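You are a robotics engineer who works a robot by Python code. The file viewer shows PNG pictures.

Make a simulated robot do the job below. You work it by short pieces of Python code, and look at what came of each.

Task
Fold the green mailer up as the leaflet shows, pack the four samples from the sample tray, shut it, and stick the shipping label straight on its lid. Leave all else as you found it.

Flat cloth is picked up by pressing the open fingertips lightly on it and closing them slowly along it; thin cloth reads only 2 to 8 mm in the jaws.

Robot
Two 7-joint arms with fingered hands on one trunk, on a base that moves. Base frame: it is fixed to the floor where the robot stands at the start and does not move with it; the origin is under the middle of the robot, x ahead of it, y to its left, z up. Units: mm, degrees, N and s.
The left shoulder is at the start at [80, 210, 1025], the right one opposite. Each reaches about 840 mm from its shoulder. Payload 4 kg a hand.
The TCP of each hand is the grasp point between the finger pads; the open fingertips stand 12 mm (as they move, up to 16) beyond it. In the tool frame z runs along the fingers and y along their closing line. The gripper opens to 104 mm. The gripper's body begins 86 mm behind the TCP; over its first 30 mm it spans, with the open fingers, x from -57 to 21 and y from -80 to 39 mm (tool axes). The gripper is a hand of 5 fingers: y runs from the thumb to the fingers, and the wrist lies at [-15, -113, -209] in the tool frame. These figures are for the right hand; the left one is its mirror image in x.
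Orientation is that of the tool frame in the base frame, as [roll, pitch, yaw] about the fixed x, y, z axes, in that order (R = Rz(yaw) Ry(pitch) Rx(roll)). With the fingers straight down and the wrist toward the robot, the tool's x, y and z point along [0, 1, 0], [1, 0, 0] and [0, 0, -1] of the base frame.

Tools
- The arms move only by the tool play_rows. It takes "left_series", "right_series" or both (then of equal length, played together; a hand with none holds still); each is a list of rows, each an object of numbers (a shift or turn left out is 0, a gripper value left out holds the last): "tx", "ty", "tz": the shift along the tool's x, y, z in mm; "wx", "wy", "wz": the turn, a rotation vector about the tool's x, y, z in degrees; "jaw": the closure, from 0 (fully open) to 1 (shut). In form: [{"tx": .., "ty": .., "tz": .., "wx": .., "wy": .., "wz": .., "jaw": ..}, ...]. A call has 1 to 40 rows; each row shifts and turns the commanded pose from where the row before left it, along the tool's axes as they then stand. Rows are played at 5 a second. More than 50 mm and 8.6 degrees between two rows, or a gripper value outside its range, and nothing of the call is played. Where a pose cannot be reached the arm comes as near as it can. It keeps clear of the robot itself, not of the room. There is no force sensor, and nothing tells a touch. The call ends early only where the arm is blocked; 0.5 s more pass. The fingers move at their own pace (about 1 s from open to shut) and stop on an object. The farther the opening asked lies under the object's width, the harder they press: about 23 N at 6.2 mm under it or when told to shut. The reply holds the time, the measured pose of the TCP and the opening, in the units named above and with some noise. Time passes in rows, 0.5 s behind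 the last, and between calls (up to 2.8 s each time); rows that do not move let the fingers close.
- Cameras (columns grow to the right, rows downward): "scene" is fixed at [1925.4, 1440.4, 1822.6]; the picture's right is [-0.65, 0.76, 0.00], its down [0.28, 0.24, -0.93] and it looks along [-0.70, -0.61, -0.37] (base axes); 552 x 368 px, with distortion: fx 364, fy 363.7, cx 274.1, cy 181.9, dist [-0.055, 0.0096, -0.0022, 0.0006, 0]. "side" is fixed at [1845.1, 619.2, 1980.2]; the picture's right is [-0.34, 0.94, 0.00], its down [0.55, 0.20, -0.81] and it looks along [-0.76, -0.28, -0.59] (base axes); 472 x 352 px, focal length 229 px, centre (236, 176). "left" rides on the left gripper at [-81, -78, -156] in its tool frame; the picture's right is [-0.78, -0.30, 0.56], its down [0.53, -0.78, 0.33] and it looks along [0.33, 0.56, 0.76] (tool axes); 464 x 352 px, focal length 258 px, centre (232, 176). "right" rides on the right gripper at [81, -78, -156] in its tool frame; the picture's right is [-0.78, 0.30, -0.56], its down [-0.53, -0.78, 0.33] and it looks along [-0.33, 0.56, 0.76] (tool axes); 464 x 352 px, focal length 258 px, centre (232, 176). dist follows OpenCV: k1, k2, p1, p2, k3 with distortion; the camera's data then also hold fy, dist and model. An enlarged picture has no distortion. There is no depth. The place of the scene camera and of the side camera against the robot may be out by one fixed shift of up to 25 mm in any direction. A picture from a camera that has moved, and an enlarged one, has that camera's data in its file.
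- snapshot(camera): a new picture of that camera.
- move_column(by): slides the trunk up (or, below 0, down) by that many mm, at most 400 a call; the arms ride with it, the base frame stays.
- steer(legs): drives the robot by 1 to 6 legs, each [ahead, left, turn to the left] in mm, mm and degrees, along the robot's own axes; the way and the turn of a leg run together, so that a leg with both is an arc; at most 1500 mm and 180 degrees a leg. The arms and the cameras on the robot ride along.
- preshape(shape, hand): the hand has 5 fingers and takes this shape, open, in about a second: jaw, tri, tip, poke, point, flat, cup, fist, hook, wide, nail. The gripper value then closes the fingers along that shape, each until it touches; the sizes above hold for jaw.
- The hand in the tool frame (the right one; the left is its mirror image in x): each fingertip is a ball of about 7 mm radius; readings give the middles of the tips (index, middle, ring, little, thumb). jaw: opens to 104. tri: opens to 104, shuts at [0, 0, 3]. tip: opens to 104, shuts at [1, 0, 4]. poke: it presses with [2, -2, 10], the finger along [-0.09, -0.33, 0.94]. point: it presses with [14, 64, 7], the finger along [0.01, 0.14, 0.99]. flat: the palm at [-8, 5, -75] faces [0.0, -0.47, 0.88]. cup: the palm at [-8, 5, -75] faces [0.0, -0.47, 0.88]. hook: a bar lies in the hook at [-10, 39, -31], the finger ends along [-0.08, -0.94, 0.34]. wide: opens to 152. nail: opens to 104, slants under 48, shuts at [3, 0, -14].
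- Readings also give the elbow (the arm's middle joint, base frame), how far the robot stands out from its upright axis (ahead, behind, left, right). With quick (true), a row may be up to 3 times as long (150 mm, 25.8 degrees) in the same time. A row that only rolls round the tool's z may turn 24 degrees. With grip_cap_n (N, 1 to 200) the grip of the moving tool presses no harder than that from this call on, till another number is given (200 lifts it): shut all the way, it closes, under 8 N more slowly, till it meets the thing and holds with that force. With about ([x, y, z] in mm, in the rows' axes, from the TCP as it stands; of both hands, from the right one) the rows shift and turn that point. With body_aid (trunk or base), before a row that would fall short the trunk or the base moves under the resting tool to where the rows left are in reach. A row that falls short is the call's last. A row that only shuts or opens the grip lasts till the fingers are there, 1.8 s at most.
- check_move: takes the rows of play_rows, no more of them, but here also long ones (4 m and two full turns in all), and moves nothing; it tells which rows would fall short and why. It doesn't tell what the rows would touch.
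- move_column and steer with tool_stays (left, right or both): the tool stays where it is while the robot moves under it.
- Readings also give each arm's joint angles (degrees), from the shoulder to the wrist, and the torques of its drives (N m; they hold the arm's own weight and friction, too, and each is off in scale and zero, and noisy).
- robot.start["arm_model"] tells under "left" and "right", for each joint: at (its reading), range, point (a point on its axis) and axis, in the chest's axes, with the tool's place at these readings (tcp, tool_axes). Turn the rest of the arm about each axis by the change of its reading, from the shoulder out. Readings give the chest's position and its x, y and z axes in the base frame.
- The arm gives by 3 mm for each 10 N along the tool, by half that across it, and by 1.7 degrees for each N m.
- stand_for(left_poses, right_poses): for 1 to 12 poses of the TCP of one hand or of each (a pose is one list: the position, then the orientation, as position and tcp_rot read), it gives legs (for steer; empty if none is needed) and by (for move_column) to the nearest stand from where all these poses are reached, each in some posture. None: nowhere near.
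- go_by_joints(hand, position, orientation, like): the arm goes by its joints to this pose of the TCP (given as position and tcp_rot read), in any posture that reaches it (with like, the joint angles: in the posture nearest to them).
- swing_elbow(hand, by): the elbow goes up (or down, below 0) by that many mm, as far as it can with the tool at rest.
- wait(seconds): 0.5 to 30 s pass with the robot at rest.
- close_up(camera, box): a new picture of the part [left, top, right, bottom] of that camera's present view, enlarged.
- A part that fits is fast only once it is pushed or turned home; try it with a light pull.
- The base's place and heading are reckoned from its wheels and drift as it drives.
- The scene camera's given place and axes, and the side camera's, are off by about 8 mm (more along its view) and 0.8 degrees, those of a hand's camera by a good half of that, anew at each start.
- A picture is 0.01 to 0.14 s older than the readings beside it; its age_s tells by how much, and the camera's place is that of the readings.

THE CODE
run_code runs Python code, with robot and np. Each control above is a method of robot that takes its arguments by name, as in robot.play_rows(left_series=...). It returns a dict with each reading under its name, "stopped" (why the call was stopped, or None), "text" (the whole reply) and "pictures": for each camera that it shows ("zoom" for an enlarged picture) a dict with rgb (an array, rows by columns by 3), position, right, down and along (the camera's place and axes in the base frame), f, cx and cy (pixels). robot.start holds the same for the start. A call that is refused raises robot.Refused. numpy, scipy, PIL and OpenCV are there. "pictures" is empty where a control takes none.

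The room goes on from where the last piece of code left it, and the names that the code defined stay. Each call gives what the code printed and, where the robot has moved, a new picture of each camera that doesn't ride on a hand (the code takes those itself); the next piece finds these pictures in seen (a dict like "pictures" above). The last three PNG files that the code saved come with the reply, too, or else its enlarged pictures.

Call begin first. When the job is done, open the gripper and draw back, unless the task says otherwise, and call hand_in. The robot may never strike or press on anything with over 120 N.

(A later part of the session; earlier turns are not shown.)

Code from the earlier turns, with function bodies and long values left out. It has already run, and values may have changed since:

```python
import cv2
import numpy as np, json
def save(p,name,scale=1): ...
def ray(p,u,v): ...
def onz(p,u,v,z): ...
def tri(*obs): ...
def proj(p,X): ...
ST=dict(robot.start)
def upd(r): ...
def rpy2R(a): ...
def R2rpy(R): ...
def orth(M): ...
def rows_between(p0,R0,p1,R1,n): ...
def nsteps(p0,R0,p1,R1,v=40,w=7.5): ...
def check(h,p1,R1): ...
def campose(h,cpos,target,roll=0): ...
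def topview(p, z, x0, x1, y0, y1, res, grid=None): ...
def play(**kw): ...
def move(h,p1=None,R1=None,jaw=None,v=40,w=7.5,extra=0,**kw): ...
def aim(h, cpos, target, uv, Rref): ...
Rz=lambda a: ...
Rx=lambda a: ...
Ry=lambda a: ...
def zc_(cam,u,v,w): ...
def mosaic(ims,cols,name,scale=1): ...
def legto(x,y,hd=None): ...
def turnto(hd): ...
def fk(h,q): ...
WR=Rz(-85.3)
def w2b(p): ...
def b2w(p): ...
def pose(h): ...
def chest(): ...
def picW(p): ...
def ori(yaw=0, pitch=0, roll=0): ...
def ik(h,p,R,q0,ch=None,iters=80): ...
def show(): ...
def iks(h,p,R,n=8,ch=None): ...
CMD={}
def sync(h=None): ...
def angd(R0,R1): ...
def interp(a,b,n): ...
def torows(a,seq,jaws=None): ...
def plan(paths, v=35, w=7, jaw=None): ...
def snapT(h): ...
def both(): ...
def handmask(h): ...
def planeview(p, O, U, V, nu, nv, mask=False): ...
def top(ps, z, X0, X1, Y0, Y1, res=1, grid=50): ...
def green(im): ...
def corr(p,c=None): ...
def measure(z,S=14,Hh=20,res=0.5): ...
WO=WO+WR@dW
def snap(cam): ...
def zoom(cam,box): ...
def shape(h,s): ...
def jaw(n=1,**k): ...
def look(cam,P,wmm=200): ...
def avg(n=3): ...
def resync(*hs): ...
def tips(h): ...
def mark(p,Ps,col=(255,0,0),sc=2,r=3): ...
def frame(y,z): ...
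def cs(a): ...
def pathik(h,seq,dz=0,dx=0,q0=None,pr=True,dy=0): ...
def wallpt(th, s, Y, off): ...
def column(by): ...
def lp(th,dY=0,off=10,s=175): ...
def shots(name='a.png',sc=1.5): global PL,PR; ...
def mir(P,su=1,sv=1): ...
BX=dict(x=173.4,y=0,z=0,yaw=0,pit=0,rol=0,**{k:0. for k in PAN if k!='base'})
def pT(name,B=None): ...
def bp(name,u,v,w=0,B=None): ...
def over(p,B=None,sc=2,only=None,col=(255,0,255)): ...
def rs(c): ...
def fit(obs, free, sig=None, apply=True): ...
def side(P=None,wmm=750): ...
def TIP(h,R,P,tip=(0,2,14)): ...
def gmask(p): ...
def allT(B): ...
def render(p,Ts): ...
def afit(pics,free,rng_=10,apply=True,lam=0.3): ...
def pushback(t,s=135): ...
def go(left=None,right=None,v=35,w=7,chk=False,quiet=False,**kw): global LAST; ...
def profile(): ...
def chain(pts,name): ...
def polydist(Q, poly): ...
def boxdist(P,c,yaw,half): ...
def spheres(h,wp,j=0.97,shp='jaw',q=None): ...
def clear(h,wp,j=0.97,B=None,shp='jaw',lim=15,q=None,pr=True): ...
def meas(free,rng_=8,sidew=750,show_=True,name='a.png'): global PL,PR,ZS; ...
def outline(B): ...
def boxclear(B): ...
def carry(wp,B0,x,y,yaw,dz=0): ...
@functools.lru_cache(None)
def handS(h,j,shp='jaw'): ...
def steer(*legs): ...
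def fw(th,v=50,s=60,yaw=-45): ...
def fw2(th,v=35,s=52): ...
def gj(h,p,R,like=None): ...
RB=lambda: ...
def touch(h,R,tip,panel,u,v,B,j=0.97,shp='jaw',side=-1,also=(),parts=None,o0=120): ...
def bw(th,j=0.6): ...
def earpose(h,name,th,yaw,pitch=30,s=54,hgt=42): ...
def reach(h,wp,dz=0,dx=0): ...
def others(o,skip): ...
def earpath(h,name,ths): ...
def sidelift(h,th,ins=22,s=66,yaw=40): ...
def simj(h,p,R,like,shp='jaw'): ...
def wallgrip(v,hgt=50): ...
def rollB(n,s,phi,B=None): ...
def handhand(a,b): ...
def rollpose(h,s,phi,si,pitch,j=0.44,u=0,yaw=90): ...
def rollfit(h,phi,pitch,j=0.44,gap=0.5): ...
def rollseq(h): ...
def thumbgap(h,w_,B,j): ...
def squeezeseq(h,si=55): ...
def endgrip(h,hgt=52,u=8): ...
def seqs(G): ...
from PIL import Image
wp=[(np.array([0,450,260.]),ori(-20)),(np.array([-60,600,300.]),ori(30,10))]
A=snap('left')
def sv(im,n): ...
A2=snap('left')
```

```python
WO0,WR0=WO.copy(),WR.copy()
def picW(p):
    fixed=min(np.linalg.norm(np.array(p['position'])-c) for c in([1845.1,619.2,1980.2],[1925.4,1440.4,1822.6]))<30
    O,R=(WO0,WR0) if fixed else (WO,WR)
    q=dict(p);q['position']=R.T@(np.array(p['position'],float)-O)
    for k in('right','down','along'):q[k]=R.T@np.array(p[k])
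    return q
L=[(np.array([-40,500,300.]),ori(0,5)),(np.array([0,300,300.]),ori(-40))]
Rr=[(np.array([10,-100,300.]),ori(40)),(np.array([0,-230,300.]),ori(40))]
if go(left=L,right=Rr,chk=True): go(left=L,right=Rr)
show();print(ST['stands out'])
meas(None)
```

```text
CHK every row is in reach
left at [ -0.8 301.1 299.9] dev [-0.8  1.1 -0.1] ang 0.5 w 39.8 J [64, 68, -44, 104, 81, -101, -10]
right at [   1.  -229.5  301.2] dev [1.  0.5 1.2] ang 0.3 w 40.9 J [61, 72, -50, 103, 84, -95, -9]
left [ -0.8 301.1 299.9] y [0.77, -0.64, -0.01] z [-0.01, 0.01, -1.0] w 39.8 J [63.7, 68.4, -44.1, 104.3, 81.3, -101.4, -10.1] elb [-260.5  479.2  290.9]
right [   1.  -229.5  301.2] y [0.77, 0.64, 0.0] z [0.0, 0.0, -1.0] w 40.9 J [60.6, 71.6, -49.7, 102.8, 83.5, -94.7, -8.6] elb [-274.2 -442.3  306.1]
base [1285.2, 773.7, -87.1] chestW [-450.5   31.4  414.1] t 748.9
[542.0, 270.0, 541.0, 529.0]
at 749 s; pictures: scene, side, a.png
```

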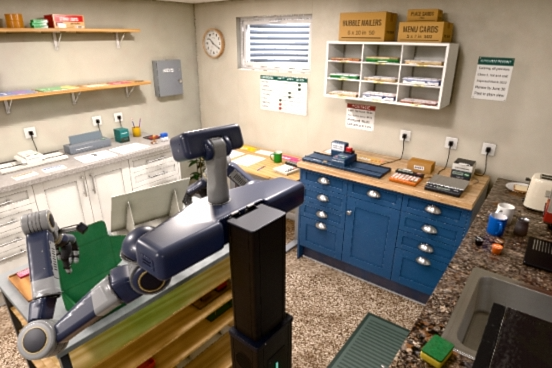

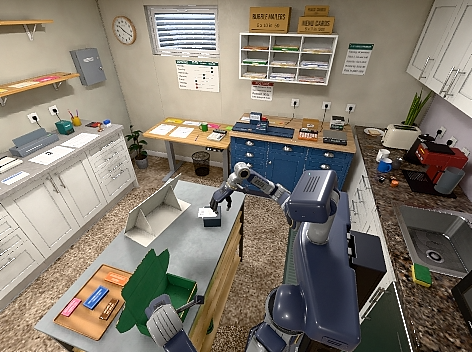

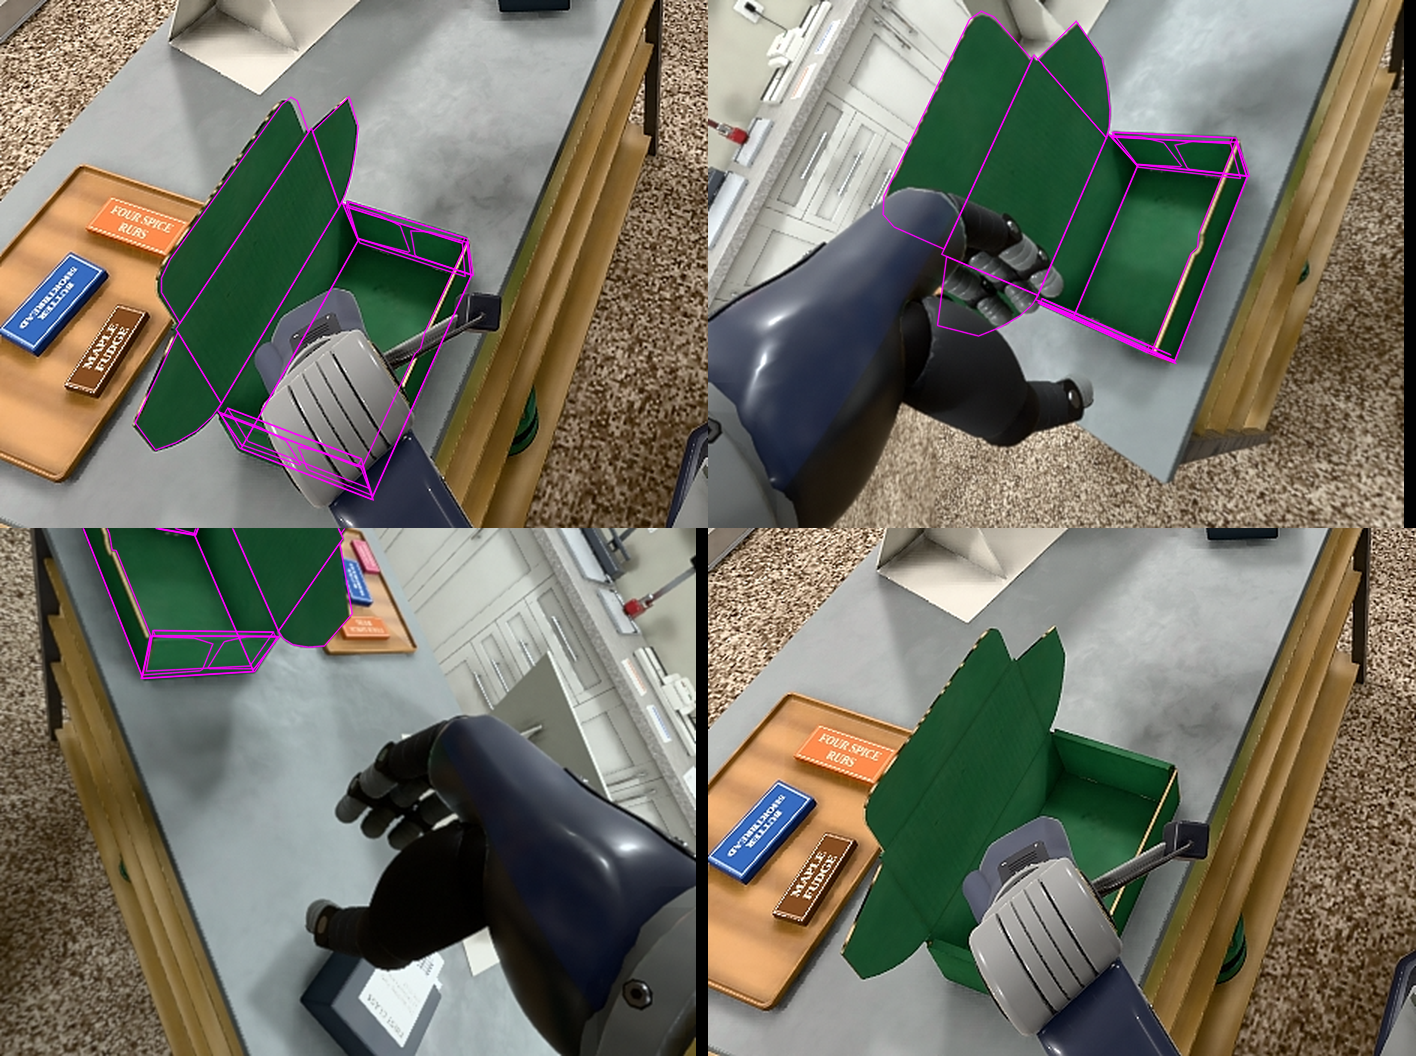

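```python
column(120)
steer([0,780,0]);show()
PL,PR=snap('left'),snap('right')
mosaic([over(PL,sc=1.5),over(PR,sc=1.5)],2,'a.png')
```

```text
left [  24.1 1084.   419.9] y [0.77, -0.64, -0.0] z [-0.0, 0.0, -1.0] w 39.8 J [63.6, 68.0, -44.2, 102.0, 81.1, -100.8, -12.2] elb [-234.8 1263.4  404.6]
right [ 24.1 551.6 419.4] y [0.77, 0.64, -0.0] z [0.0, -0.0, -1.0] w 40.9 J [58.9, 73.1, -51.1, 101.4, 83.2, -93.7, -7.7] elb [-245.3  345.3  432.9]
base [2070.8, 817.0, -87.0] chestW [-436.1  806.4  533.3] t 755.6
at 756 s; pictures: scene, side, a.png
```

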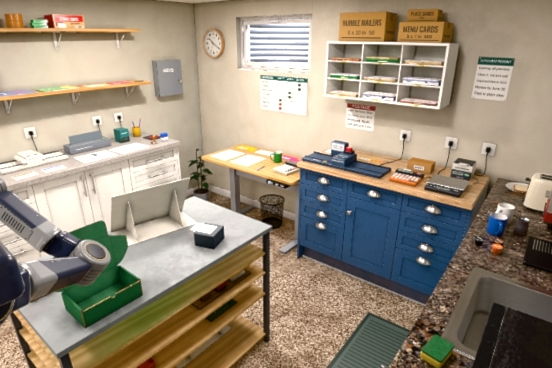

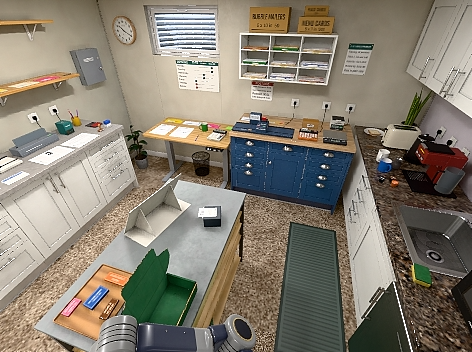

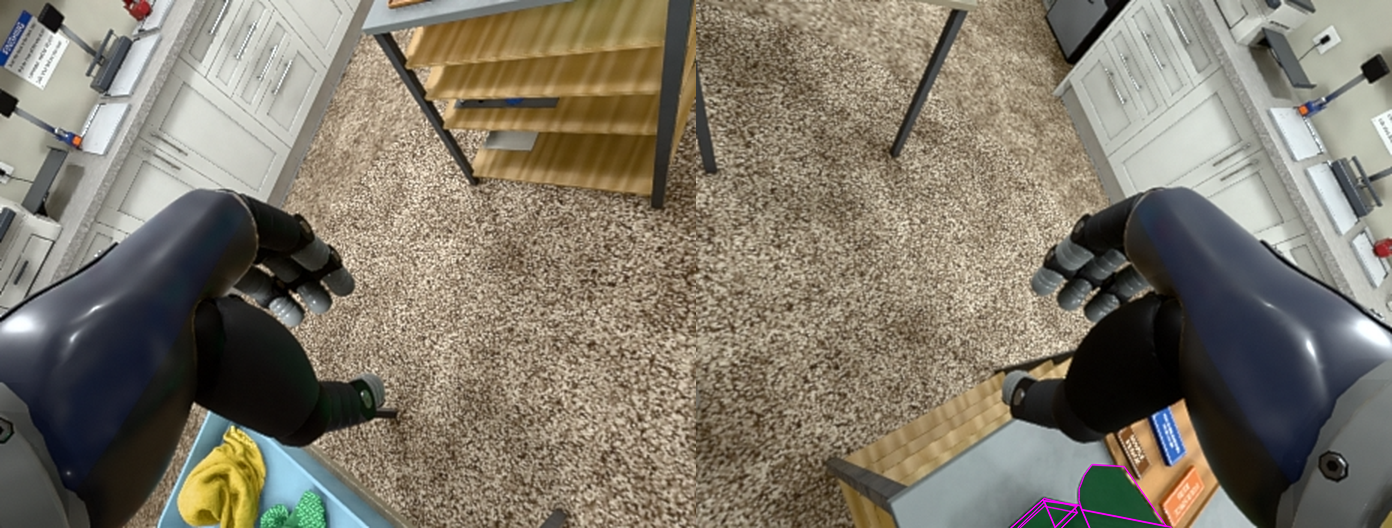

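```python
steer([530,10,0],[0,0,-88.3]);show()
PL,PR=snap('left'),snap('right')
mosaic([over(PL,sc=1.5),over(PR,sc=1.5)],2,'a.png')
```

```text
left [375.7 345.1 420.2] y [-0.63, -0.78, -0.0] z [0.0, 0.0, -1.0] w 39.8 J [63.5, 68.0, -44.2, 101.9, 81.0, -100.8, -12.2] elb [551.6 609.2 409.1]
right [-153.2  334.2  420.6] y [0.65, -0.76, -0.0] z [-0.0, 0.0, -1.0] w 40.9 J [58.9, 73.1, -51.0, 101.4, 83.2, -93.7, -7.7] elb [-373.3  598.8  431.1]
base [2106.8, 288.0, -176.2] chestW [ 92.1 798.7 533.4] t 762.9
at 763 s; pictures: scene, side, a.png
```

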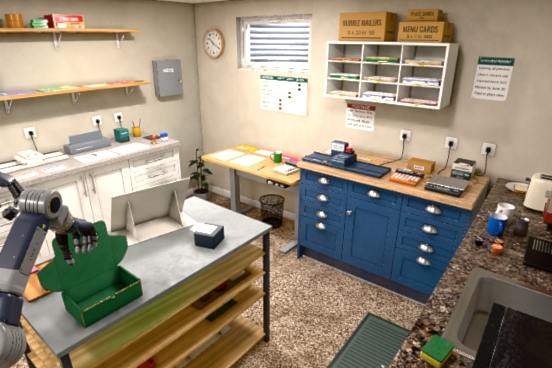

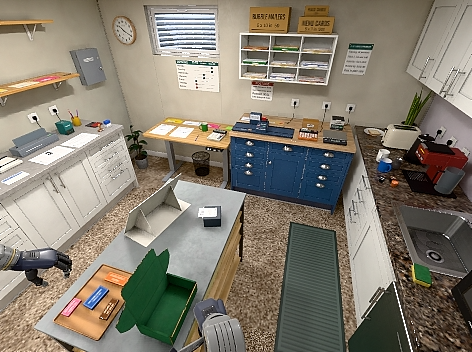

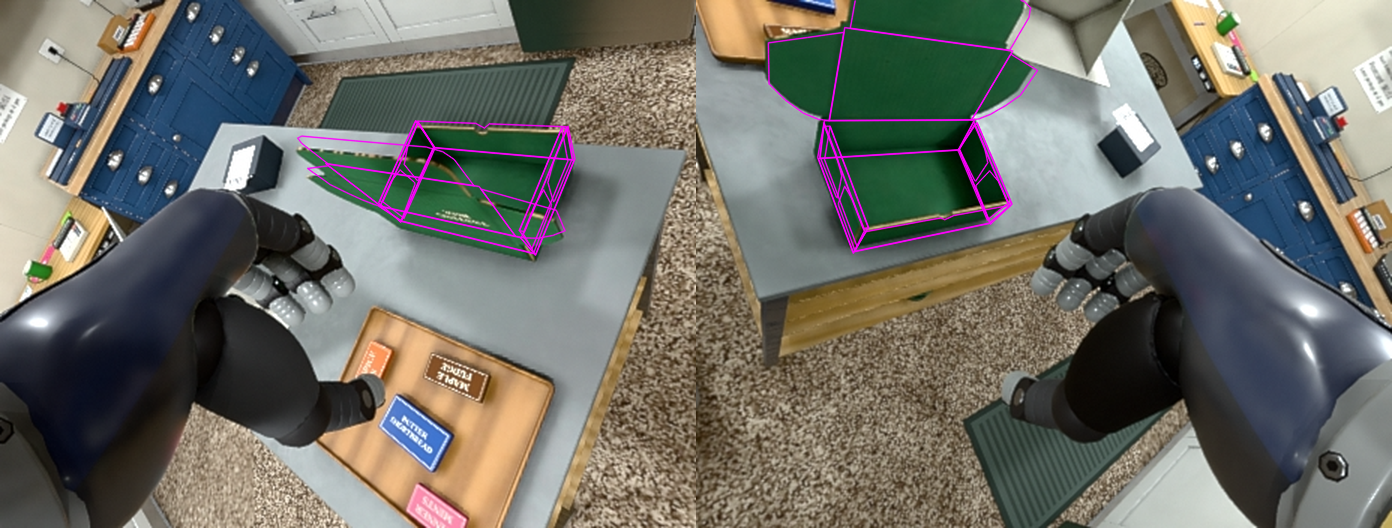

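```python
steer([65,0,0]);show()
def rereg(extra=(),pics=None,rng_=8):
    global WO,WR,PL,PR
    x0,y0,a0=BX['x'],BX['y'],BX['yaw']
    PL,PR=snap('left'),snap('right')
    afit([PL,PR]+list(pics or []),['x','y','yaw']+list(extra),rng_)
    d=BX['yaw']-a0;c1=np.array([BX['x'],BX['y'],0]);c0=np.array([x0,y0,0])
    WO=WO+WR@(c1-Rz(d)@c0);WR=WR@Rz(d);BX.update(x=x0,y=y0,yaw=a0);sync()
    print('shift',c1-c0,'rot',d)
rereg(['back','lid'])
meas(None);show()
```

```text
left [375.8 277.3 419.4] y [-0.63, -0.78, -0.0] z [-0.0, 0.0, -1.0] w 39.8 J [63.6, 68.0, -44.1, 102.0, 81.1, -100.9, -12.1] elb [547.6 544.3 404.8]
right [-154.6  265.8  419. ] y [0.65, -0.76, -0.01] z [-0.0, 0.01, -1.0] w 40.9 J [58.9, 73.1, -51.0, 101.5, 83.2, -93.8, -7.6] elb [-370.2  532.   432.5]
base [2043.9, 282.4, -176.3] chestW [ 92.  730.9 532.6] t 764.6
{'x': 123.9, 'y': 179.5, 'yaw': -179.7, 'back': 83.1, 'lid': 3.2} cost 3036
shift [8.2 3.5 0. ] rot 0.3499999999999943
left [368.2 272.3 419.4] y [-0.63, -0.78, -0.0] z [-0.0, 0.0, -1.0] w 39.8 J [63.6, 68.0, -44.1, 102.0, 81.1, -100.9, -12.1] elb [541.6 538.3 404.8]
right [-162.3  264.   419. ] y [0.65, -0.76, -0.01] z [-0.0, 0.01, -1.0] w 40.9 J [58.9, 73.1, -51.0, 101.5, 83.2, -93.8, -7.6] elb [-376.2  531.5  432.5]
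base [2043.9, 282.4, -176.3] chestW [ 87.1 727.6 532.6] t 764.6
at 765 s; pictures: scene, side, a.png
```

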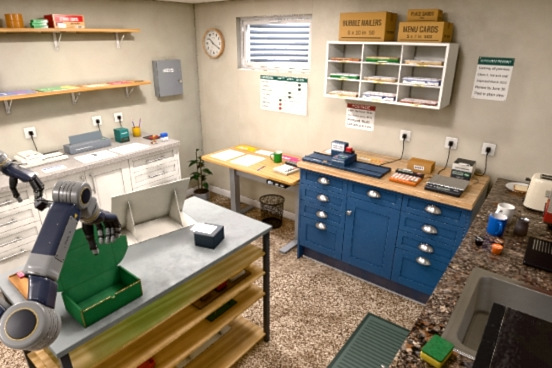

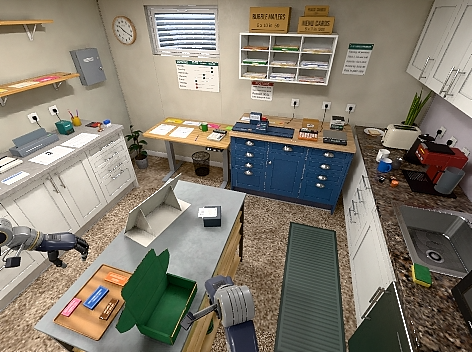

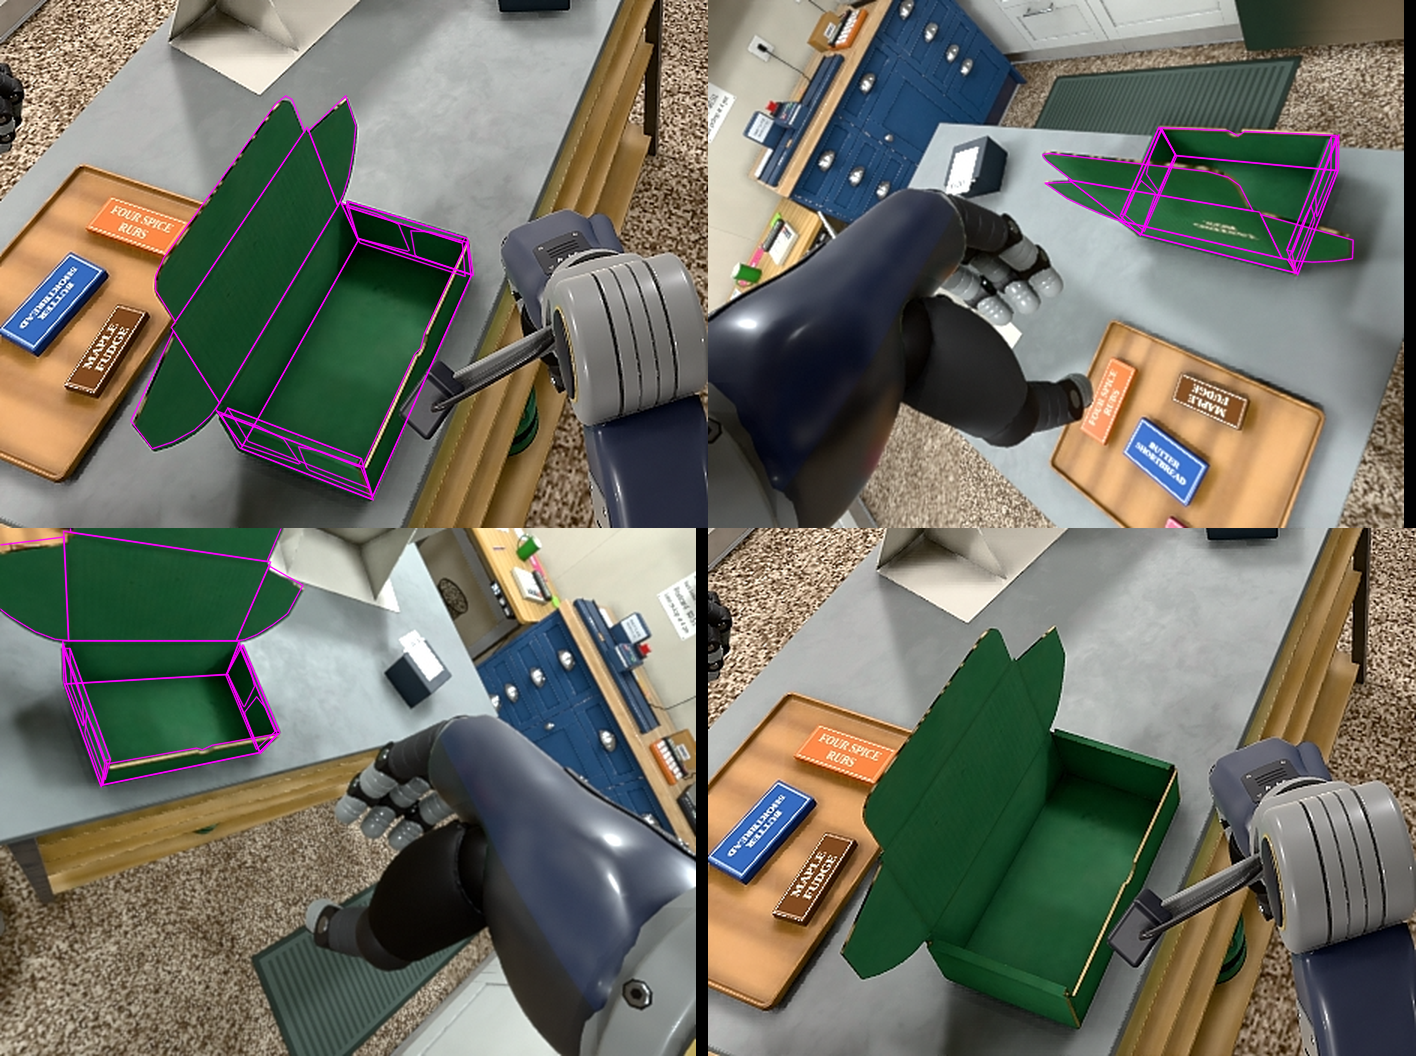

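```python
column(-100)
SP=[]
for p,R in [((450,230,230),ori(-130)),((500,150,200),ori(-130)),((480,300,170),ori(-100))]:
    wp=(np.array(p,float),R)
    if go(left=wp,chk=True):
        go(left=wp);robot.wait(seconds=0.5);SP.append(snap('left'))
SZ=look('side',[480,230,20],420)
mosaic([cv2.resize(p['rgb'],(696,528),interpolation=cv2.INTER_CUBIC) for p in SP+[SZ]],2,'a.png')
mosaic([top(p,24,330,630,50,400,res=0.6) for p in SP+[SZ]],2,'b.png')
```

```text
CHK every row is in reach
left at [450.8 228.4 228.2] dev [ 0.8 -1.6 -1.8] ang 0.3 w 39.8 J [66, 60, -48, 84, 74, -93, -37]
CHK every row is in reach
left at [500.4 148.6 197.7] dev [ 0.4 -1.4 -2.3] ang 0.3 w 39.8 J [56, 67, -47, 55, 75, -85, -52]
CHK every row is in reach
left at [480.2 299.1 169. ] dev [ 0.2 -0.9 -1. ] ang 0.2 w 40.0 J [86, 40, -56, 106, 53, -89, -17]
at 772 s; pictures: scene, side, a.png, b.png
```

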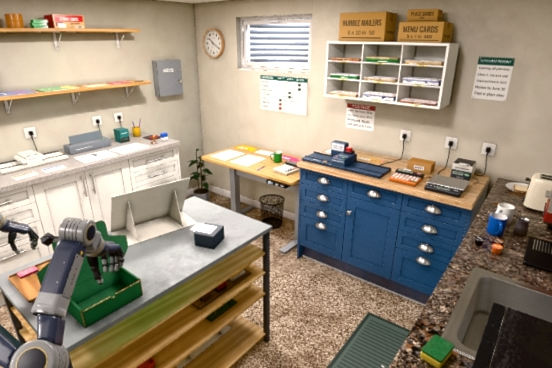

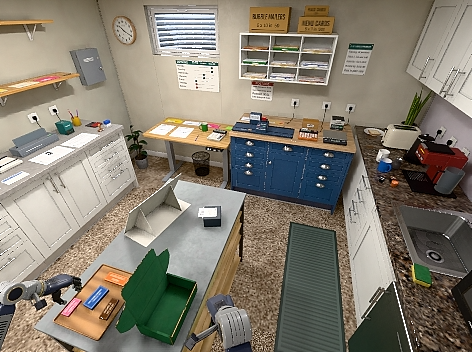

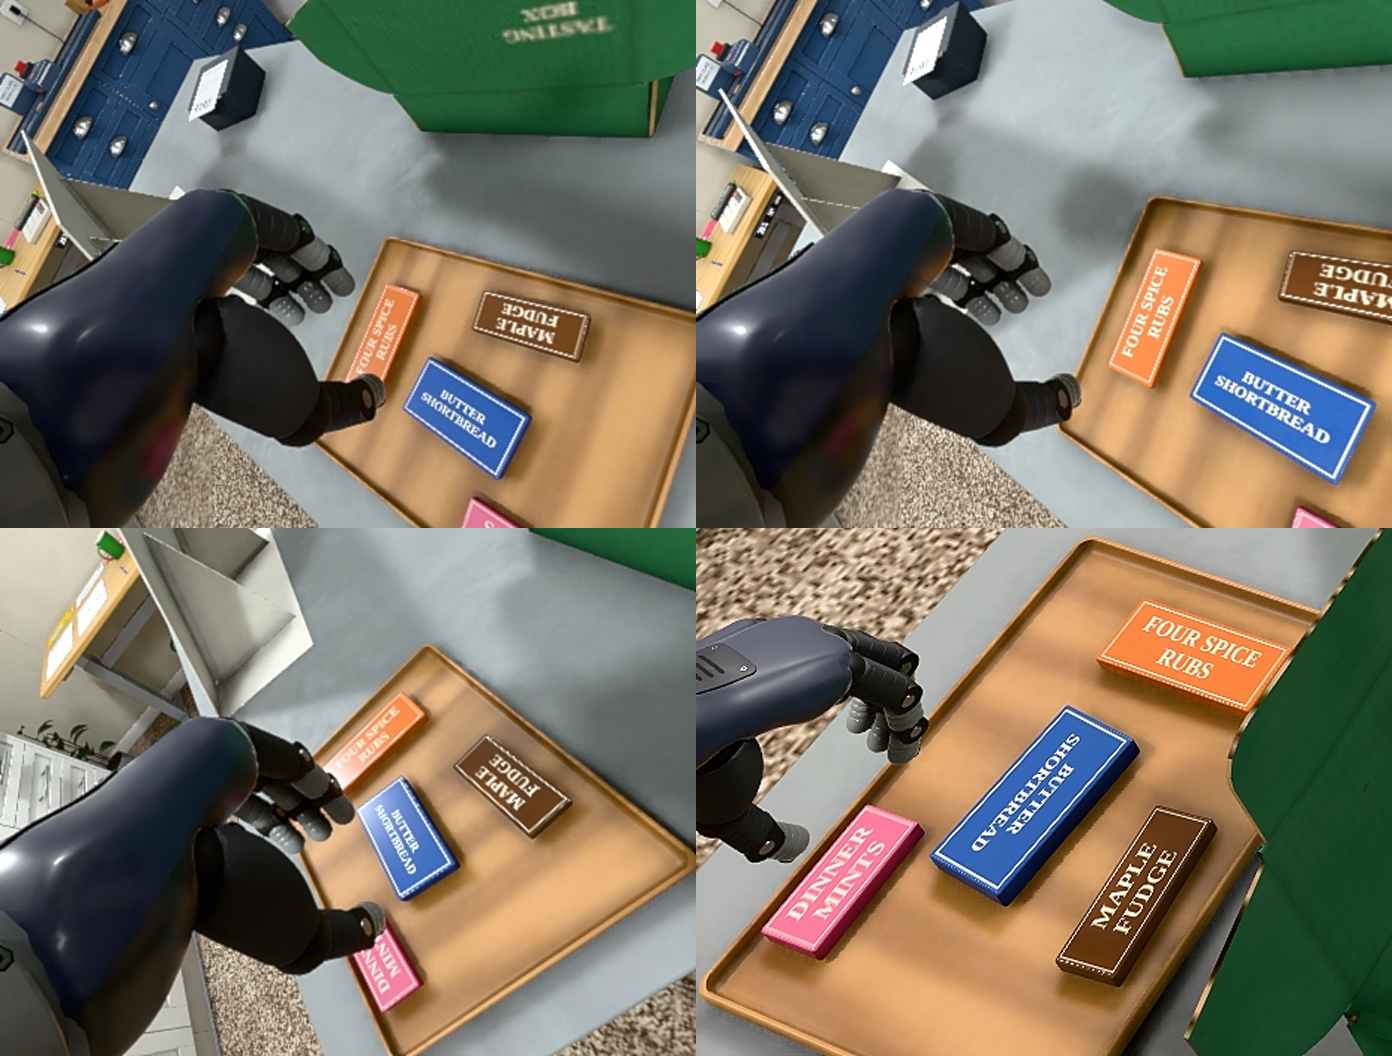

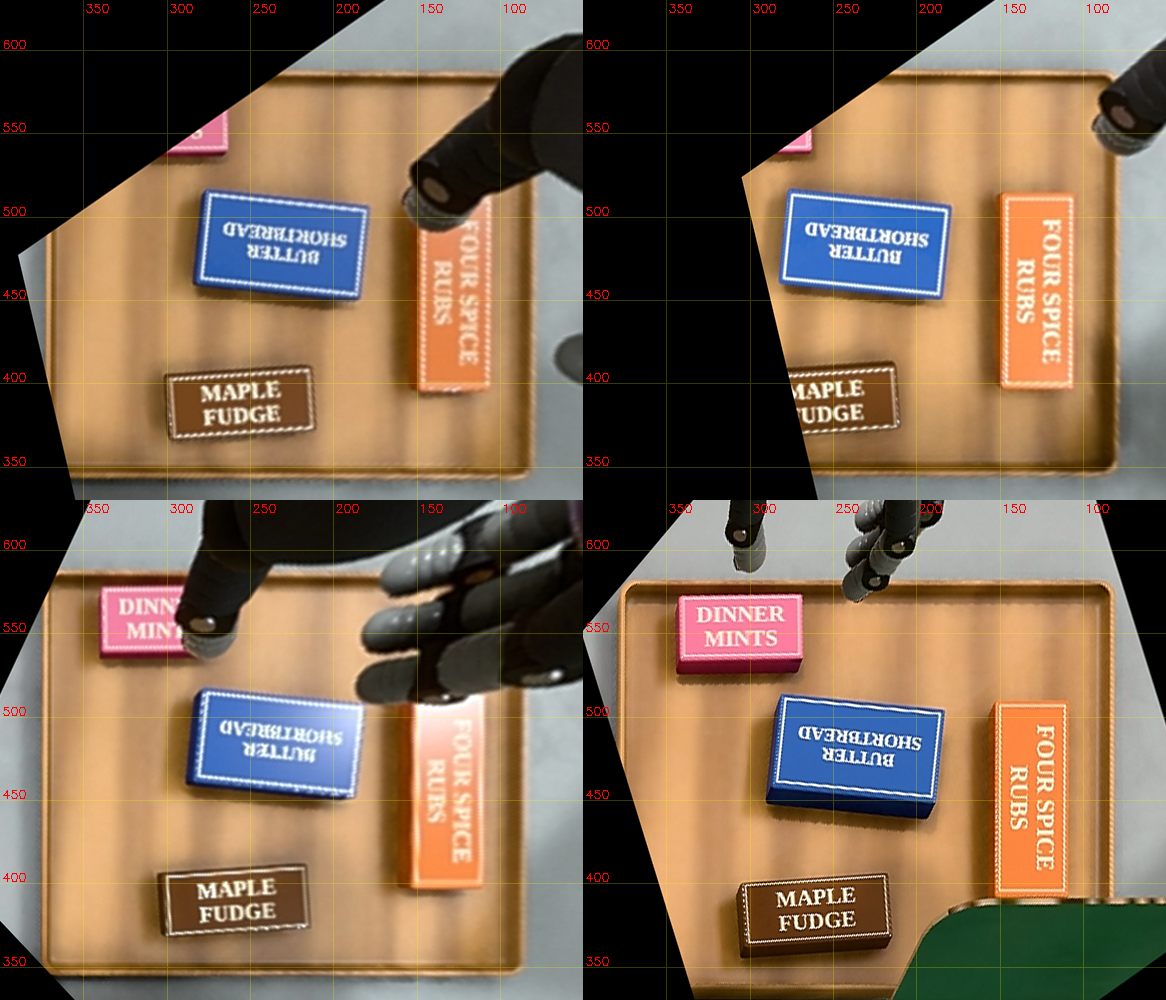

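```python
for p,R in [((520,290,150),ori(-170)),((560,230,160),ori(-150))]:
    wp=(np.array(p,float),R)
    if go(left=wp,chk=True):
        go(left=wp);robot.wait(seconds=0.5);SP.append(snap('left'))
SM={'orange':dict(c=(455.5,128.5),L=117,W=43,a=0.5),'blue':dict(c=(484,230.5),L=97,W=56,a=85.4),'brown':dict(c=(390,256),L=87,W=39,a=94),'pink':dict(c=(558,303),L=75,W=38,a=90.5)}
def patch(p,s,z,m=-2,res=0.7):
    U=Rz(s['a'])[:,0];V=-Rz(s['a'])[:,1];L,W=s['L']+2*m,s['W']+2*m
    return planeview(p,np.r_[s['c'],z]-U*L/2-V*W/2,U*res,V*res,int(L/res),int(W/res),True)
for k,s in SM.items():
    out=[]
    for z in np.arange(12,42,1.):
        A_=[patch(p,s,z) for p in SP];sc=[]
        for i in range(len(SP)):
            for j in range(i):
                m=A_[i][1]&A_[j][1]
                if m.mean()>0.5:
                    hp=lambda x:(lambda g:g-cv2.GaussianBlur(g,(0,0),5))(x.astype(np.float32)[...,1])
                    sc.append(np.corrcoef(hp(A_[i][0])[m],hp(A_[j][0])[m])[0,1])
        out.append((np.mean(sc) if sc else 0,z,len(sc)))
    print(k,max(out));s['h']=max(out)[1]
mosaic([patch(p,s,s['h'],15,0.55)[0] for s in SM.values() for p in SP],5,'b.png')
mosaic([cv2.resize(p['rgb'],(696,528),interpolation=cv2.INTER_CUBIC) for p in SP[3:]],2,'a.png')
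```

```text
CHK every row is in reach
left at [522.8 288.4 148.9] dev [ 2.8 -1.6 -1.1] ang 0.3 w 40.0 J [70, 62, -56, 60, 86, -107, -92]
CHK every row is in reach
left at [561.3 227.2 158.3] dev [ 1.3 -2.8 -1.7] ang 0.5 w 40.0 J [64, 67, -51, 48, 84, -97, -82]
orange (np.float64(0.3583344192293291), np.float64(17.0), 6)
blue (np.float64(0.34117494761671247), np.float64(22.0), 10)
brown (np.float64(0.3258111014283483), np.float64(19.0), 10)
pink (np.float64(0.8959472260923533), np.float64(21.0), 1)
at 777 s; pictures: scene, side, b.png, a.png
```

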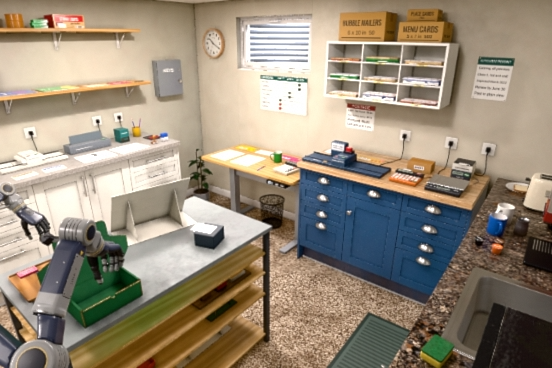

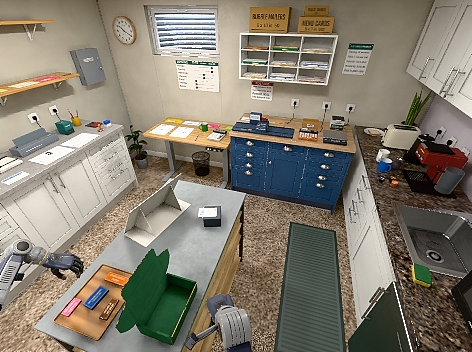

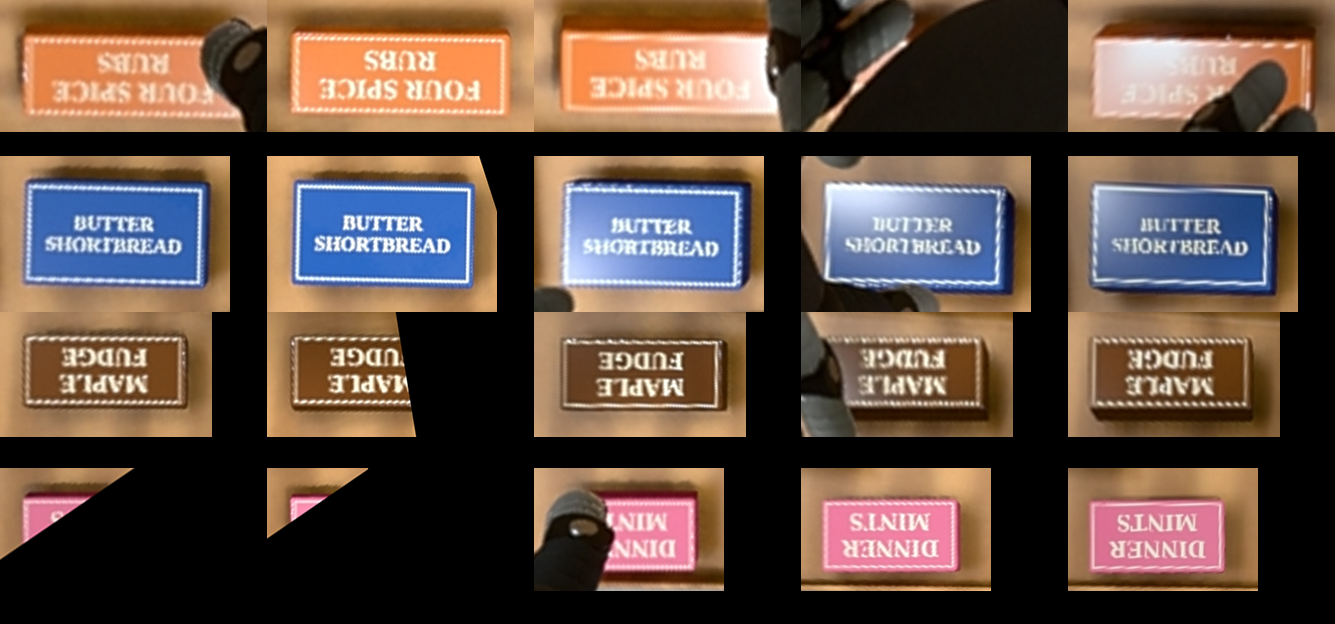

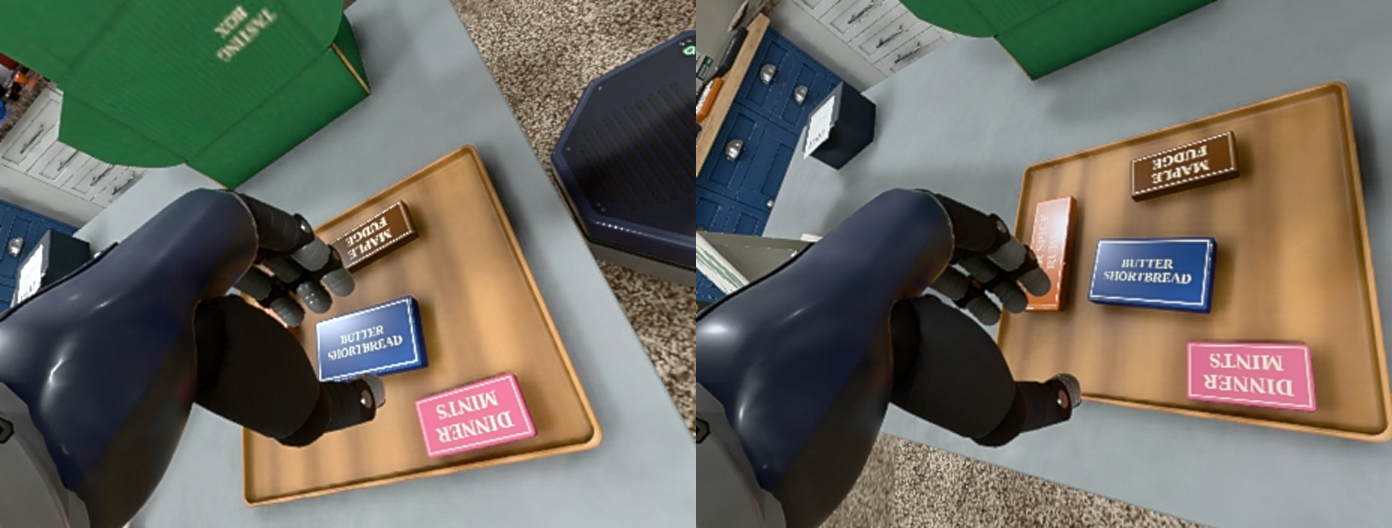

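```python
mosaic([top(p,20,330,630,50,400,res=0.6) for p in (SP[1],SP[2],SP[3],SP[4])],2,'b.png')
Rg=ori(-170)
wp=[(np.array([460,335,120.]),Rg),(np.array([460,335,40.]),Rg)]
if go(left=wp,chk=True):
    jaw(left=0.55);go(left=wp)
    for z in (28,25,23,21,19.5,18):
        go(left=(np.array([460,335,z*1.]),Rg),quiet=True);a=avg(4)['left']
        print(z,a[0]-CMD['left'][0],round(angd(a[1],Rg),2),ST['left_joint torques'])
    go(left=(np.array([460,335,110.]),Rg))
```

```text
CHK every row is in reach
left w 45.5 tips [[-5.6, 30.0, 3.7], [11.0, 29.1, 3.9], [28.6, 31.8, -0.6], [43.3, 33.4, -12.1], [0.2, -31.0, 3.2]]
left at [461.8 333.6  41.4] dev [ 1.8 -1.4  1.4] ang 0.4 w 45.6 J [81, 46, -68, 74, 79, -97, -93]
28 [2.  0.2 1.4] 0.31 [-1.36, 10.76, 4.02, 5.59, 0.88, 0.02, 0.09]
25 [2.1 1.1 0.4] 0.32 [-1.21, 10.67, 3.74, 5.26, 0.86, 0.05, 0.0]
23 [ 2.1 -0.  -0.1] 0.32 [-1.38, 10.34, 3.79, 5.54, 0.9, -0.01, 0.03]
21 [ 4.  -0.8 -0.8] 0.27 [-1.2, 10.26, 3.31, 4.39, 0.32, -0.12, 0.05]
19.5 [ 4.2 -0.6  0.6] 0.19 [-1.37, 9.67, 2.64, 4.46, 0.22, 0.27, -0.02]
18 [ 2.6 -0.6  2.1] 0.25 [-1.85, 9.21, 2.15, 3.21, -0.55, 0.61, -0.11]
left at [463.1 336.5 107.4] dev [ 3.1  1.5 -2.6] ang 0.3 w 46.6 J [81, 51, -65, 80, 84, -102, -85]
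at 797 s; pictures: scene, side, b.png
```

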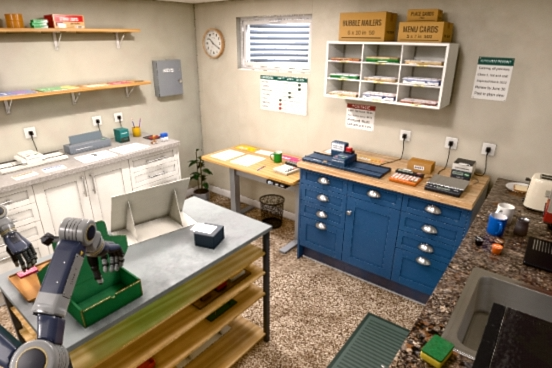

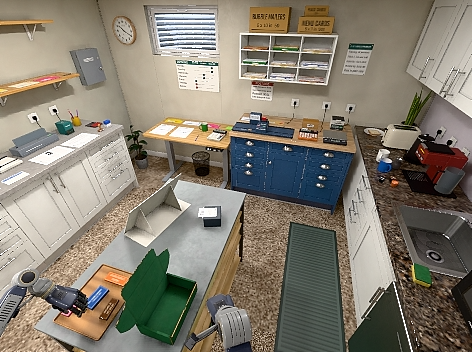

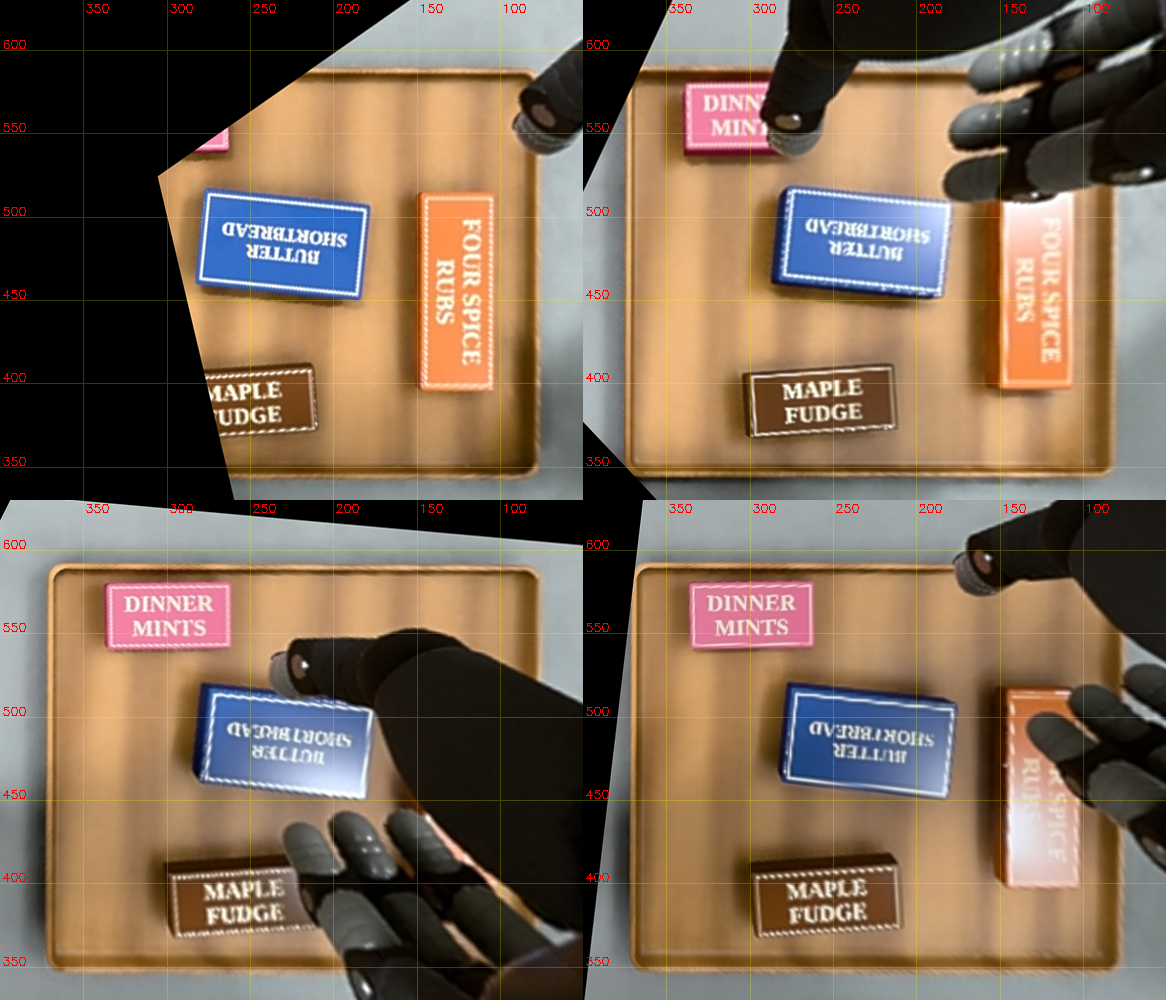

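```python
column(35)
SM['orange'].update(c=(456,127),L=119);SM['blue'].update(c=(484,229));SM['brown'].update(c=(391,256));SM['pink'].update(c=(560,300))
V=lambda *a:np.array(a,float)
def simpath(h,wps,j=0.5,q0=None,B=None,shp='jaw',start=None,pr=True,skip=(),v=35,w=10):
    cur=start or CMD[h];q=np.array(ST[h+'_joint angles'],float) if q0 is None else q0;allw={}
    for wp in wps:
        n=nsteps(*cur,*wp[:2],v,w);worst={};em=0;mm=999
        jj=wp[2] if len(wp)>2 else j
        for s in interp(cur,wp[:2],n):
            q,e,m,pts=ik(h,s[0],s[1],q,None,40);em=max(em,e);mm=min(mm,m)
            for k,d in clear(h,s,jj,B,shp,q=q,pr=False).items():
                if k not in skip and(k not in worst or d[0]<worst[k][0]):worst[k]=d
        if pr:print('  ',np.round(wp[0]),np.round(q).astype(int).tolist(),'err',round(em,1),'marg',round(mm),{k:d for k,d in worst.items() if d[0]<15})
        cur=wp[:2]
    return q
PK={'orange':(V(453,127,22.5),ori(-89.5)),'blue':(V(484,232,22.5),ori(-184.6)),'pink':(V(553,300,22.5),ori(-89.5)),'brown':(V(391,259,22.5),ori(-176))}
PLc={'orange':V(117,136,21),'blue':V(120,222,21),'pink':V(118,220,40),'brown':V(118,136,36)}
for k in PK:
    print(k);p,R=PK[k];t=PLc[k];j=1-((SM[k]['L'] if k=='pink' else SM[k]['W'])+9)/104
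    simpath('left',[(p+[0,0,70],R),(p,R),(p+[0,0,100],R),(V(400,200,350),ori(-110)),(V(t[0],200,350),ori(-100)),(V(t[0],t[1],130),ori(-90)),(t,ori(-90))],j,skip=('tray','table'))
```

```text
orange
   [453. 127.  92.] [52, 45, -52, 68, 36, -61, -3] err 0.0 marg 24 {}
   [453. 127.  22.] [49, 39, -49, 59, 34, -51, -9] err 0.0 marg 56 {}
   [453. 127. 122.] [50, 45, -46, 71, 34, -67, -4] err 0.0 marg 48 {}
   [400. 200. 350.] [67, 84, -64, 90, 82, -79, 2] err 0.0 marg 36 {}
   [117. 200. 350.] [25, 95, -75, 94, 64, -85, 58] err 0.0 marg 29 {}
   [117. 136. 130.] [18, 61, -79, 75, 28, -72, 60] err 0.0 marg 32 {'tuck': (-2.0, 'forearm')}
   [117. 136.  21.] [12, 43, -65, 62, 10, -60, 53] err 0.0 marg 45 {'base': (3.5, 'index'), 'lid': (-13.3, 'forearm'), 'tuck': (-16.6, 'forearm'), 'rP': (11.3, 'middle'), 'iP': (9.7, 'middle'), 'dM': (-21.0, 'forearm')}
blue
   [484. 232.  92.] [53, 67, -75, 35, 99, -95, -114] err 0.0 marg 20 {}
   [484. 232.  22.] [45, 62, -66, 19, 90, -92, -125] err 0.0 marg 17 {}
   [484. 232. 122.] [55, 70, -75, 39, 101, -97, -111] err 0.0 marg 18 {}
   [400. 200. 350.] [67, 84, -64, 90, 82, -79, 2] err 0.0 marg 22 {}
   [120. 200. 350.] [26, 95, -75, 94, 64, -85, 58] err 0.0 marg 29 {}
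   [120. 222. 130.] [26, 60, -90, 95, 25, -80, 72] err 0.0 marg 32 {}
   [120. 222.  21.] [23, 29, -71, 82, -2, -68, 53] err 0.0 marg 37 {'base': (3.5, 'index'), 'dM': (-0.2, 'forearm'), 'rM': (14.3, 'thumb'), 'iM': (12.7, 'thumb')}
pink
   [553. 300.  92.] [60, 21, -13, 90, 30, -83, -42] err 0.0 marg 16 {}
   [553. 300.  22.] [53, 17, -4, 81, 29, -73, -50] err 0.0 marg 37 {}
   [553. 300. 122.] [55, 23, -7, 93, 29, -88, -41] err 0.0 marg 27 {}
   [400. 200. 350.] [67, 84, -64, 90, 82, -79, 2] err 0.0 marg 22 {}
   [118. 200. 350.] [25, 95, -75, 94, 64, -85, 58] err 0.0 marg 29 {}
   [118. 220. 130.] [26, 60, -90, 95, 25, -80, 72] err 0.0 marg 32 {}
   [118. 220.  40.] [24, 34, -76, 85, 3, -71, 57] err 0.0 marg 37 {'dM': (5.6, 'forearm'), 'rM': (11.3, 'thumb'), 'iM': (9.5, 'thumb')}
brown
   [391. 259.  92.] [64, 60, -80, 66, 96, -83, -88] err 0.0 marg 27 {}
   [391. 259.  22.] [61, 52, -77, 57, 89, -81, -96] err 0.0 marg 33 {}
   [391. 259. 122.] [65, 63, -80, 69, 98, -85, -85] err 0.0 marg 30 {}
   [400. 200. 350.] [67, 84, -64, 90, 82, -79, 2] err 0.0 marg 32 {}
   [118. 200. 350.] [25, 95, -75, 94, 64, -85, 58] err 0.0 marg 29 {}
   [118. 136. 130.] [18, 61, -79, 75, 28, -72, 60] err 0.0 marg 32 {'tuck': (-2.2, 'forearm')}
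   [118. 136.  36.] [13, 45, -68, 65, 12, -62, 54] err 0.0 marg 46 {'lid': (-12.9, 'forearm'), 'tuck': (-16.3, 'forearm'), 'iP': (11.1, 'middle'), 'dM': (-13.0, 'forearm')}
at 798 s; pictures: scene, side
```

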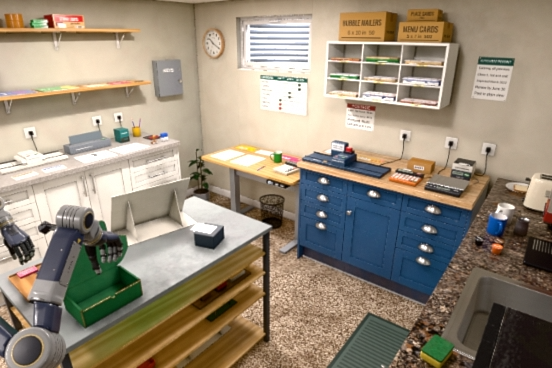

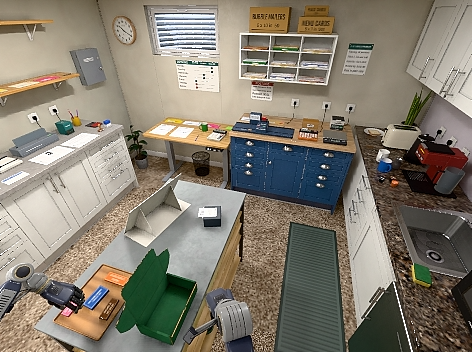

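```python
def sbox(k,c=None,z=None,a=None):
    s=SM[k];c=np.array(s['c'] if c is None else c,float);R=Rz(s['a'] if a is None else a);z=s['h'] if z is None else z
    return np.array([np.r_[c,z]+R@[i*s['L']/2,j*s['W']/2,0] for i,j in((-1,-1),(1,-1),(1,1),(-1,1))])
def drawp(p,polys,sc=2,col=(0,255,255),im=None):
    if im is None:im=cv2.resize(np.asarray(p['rgb']).astype(np.uint8),None,fx=sc,fy=sc,interpolation=cv2.INTER_CUBIC)
    for P in polys:cv2.polylines(im,[np.round((proj(p,P)*sc-.5)*8).astype(np.int32)],True,col,1,cv2.LINE_AA,3)
    return im
SM['orange']['h']=19;SM['brown']['h']=20
p,R=PK['orange']
go(left=[(p+[0,30,90],R),(p+[0,0,25],R)],chk=True);go(left=[(p+[0,30,90],R),(p+[0,0,25],R)])
jaw(left=0.47);print(avg(4)['left'][0]-CMD['left'][0])
PL=snap('left');sv(drawp(PL,[sbox('orange')]),'a.png')
sv(drawp(look('side',p+[0,0,10],260),[sbox('orange')]),'b.png')
```

```text
CHK every row is in reach
left at [451.2 125.4  46.8] dev [-1.8 -1.6 -0.7] ang 0.3 w 46.6 J [54, 44, -60, 63, 39, -52, -2]
left w 53.5 tips [[-6.0, 34.4, 3.9], [10.1, 33.9, 3.4], [27.6, 35.0, 0.3], [42.8, 37.1, -11.4], [0.5, -34.9, 3.4]]
[-1.7 -1.1 -0.2]
at 804 s; pictures: scene, side, a.png, b.png
```

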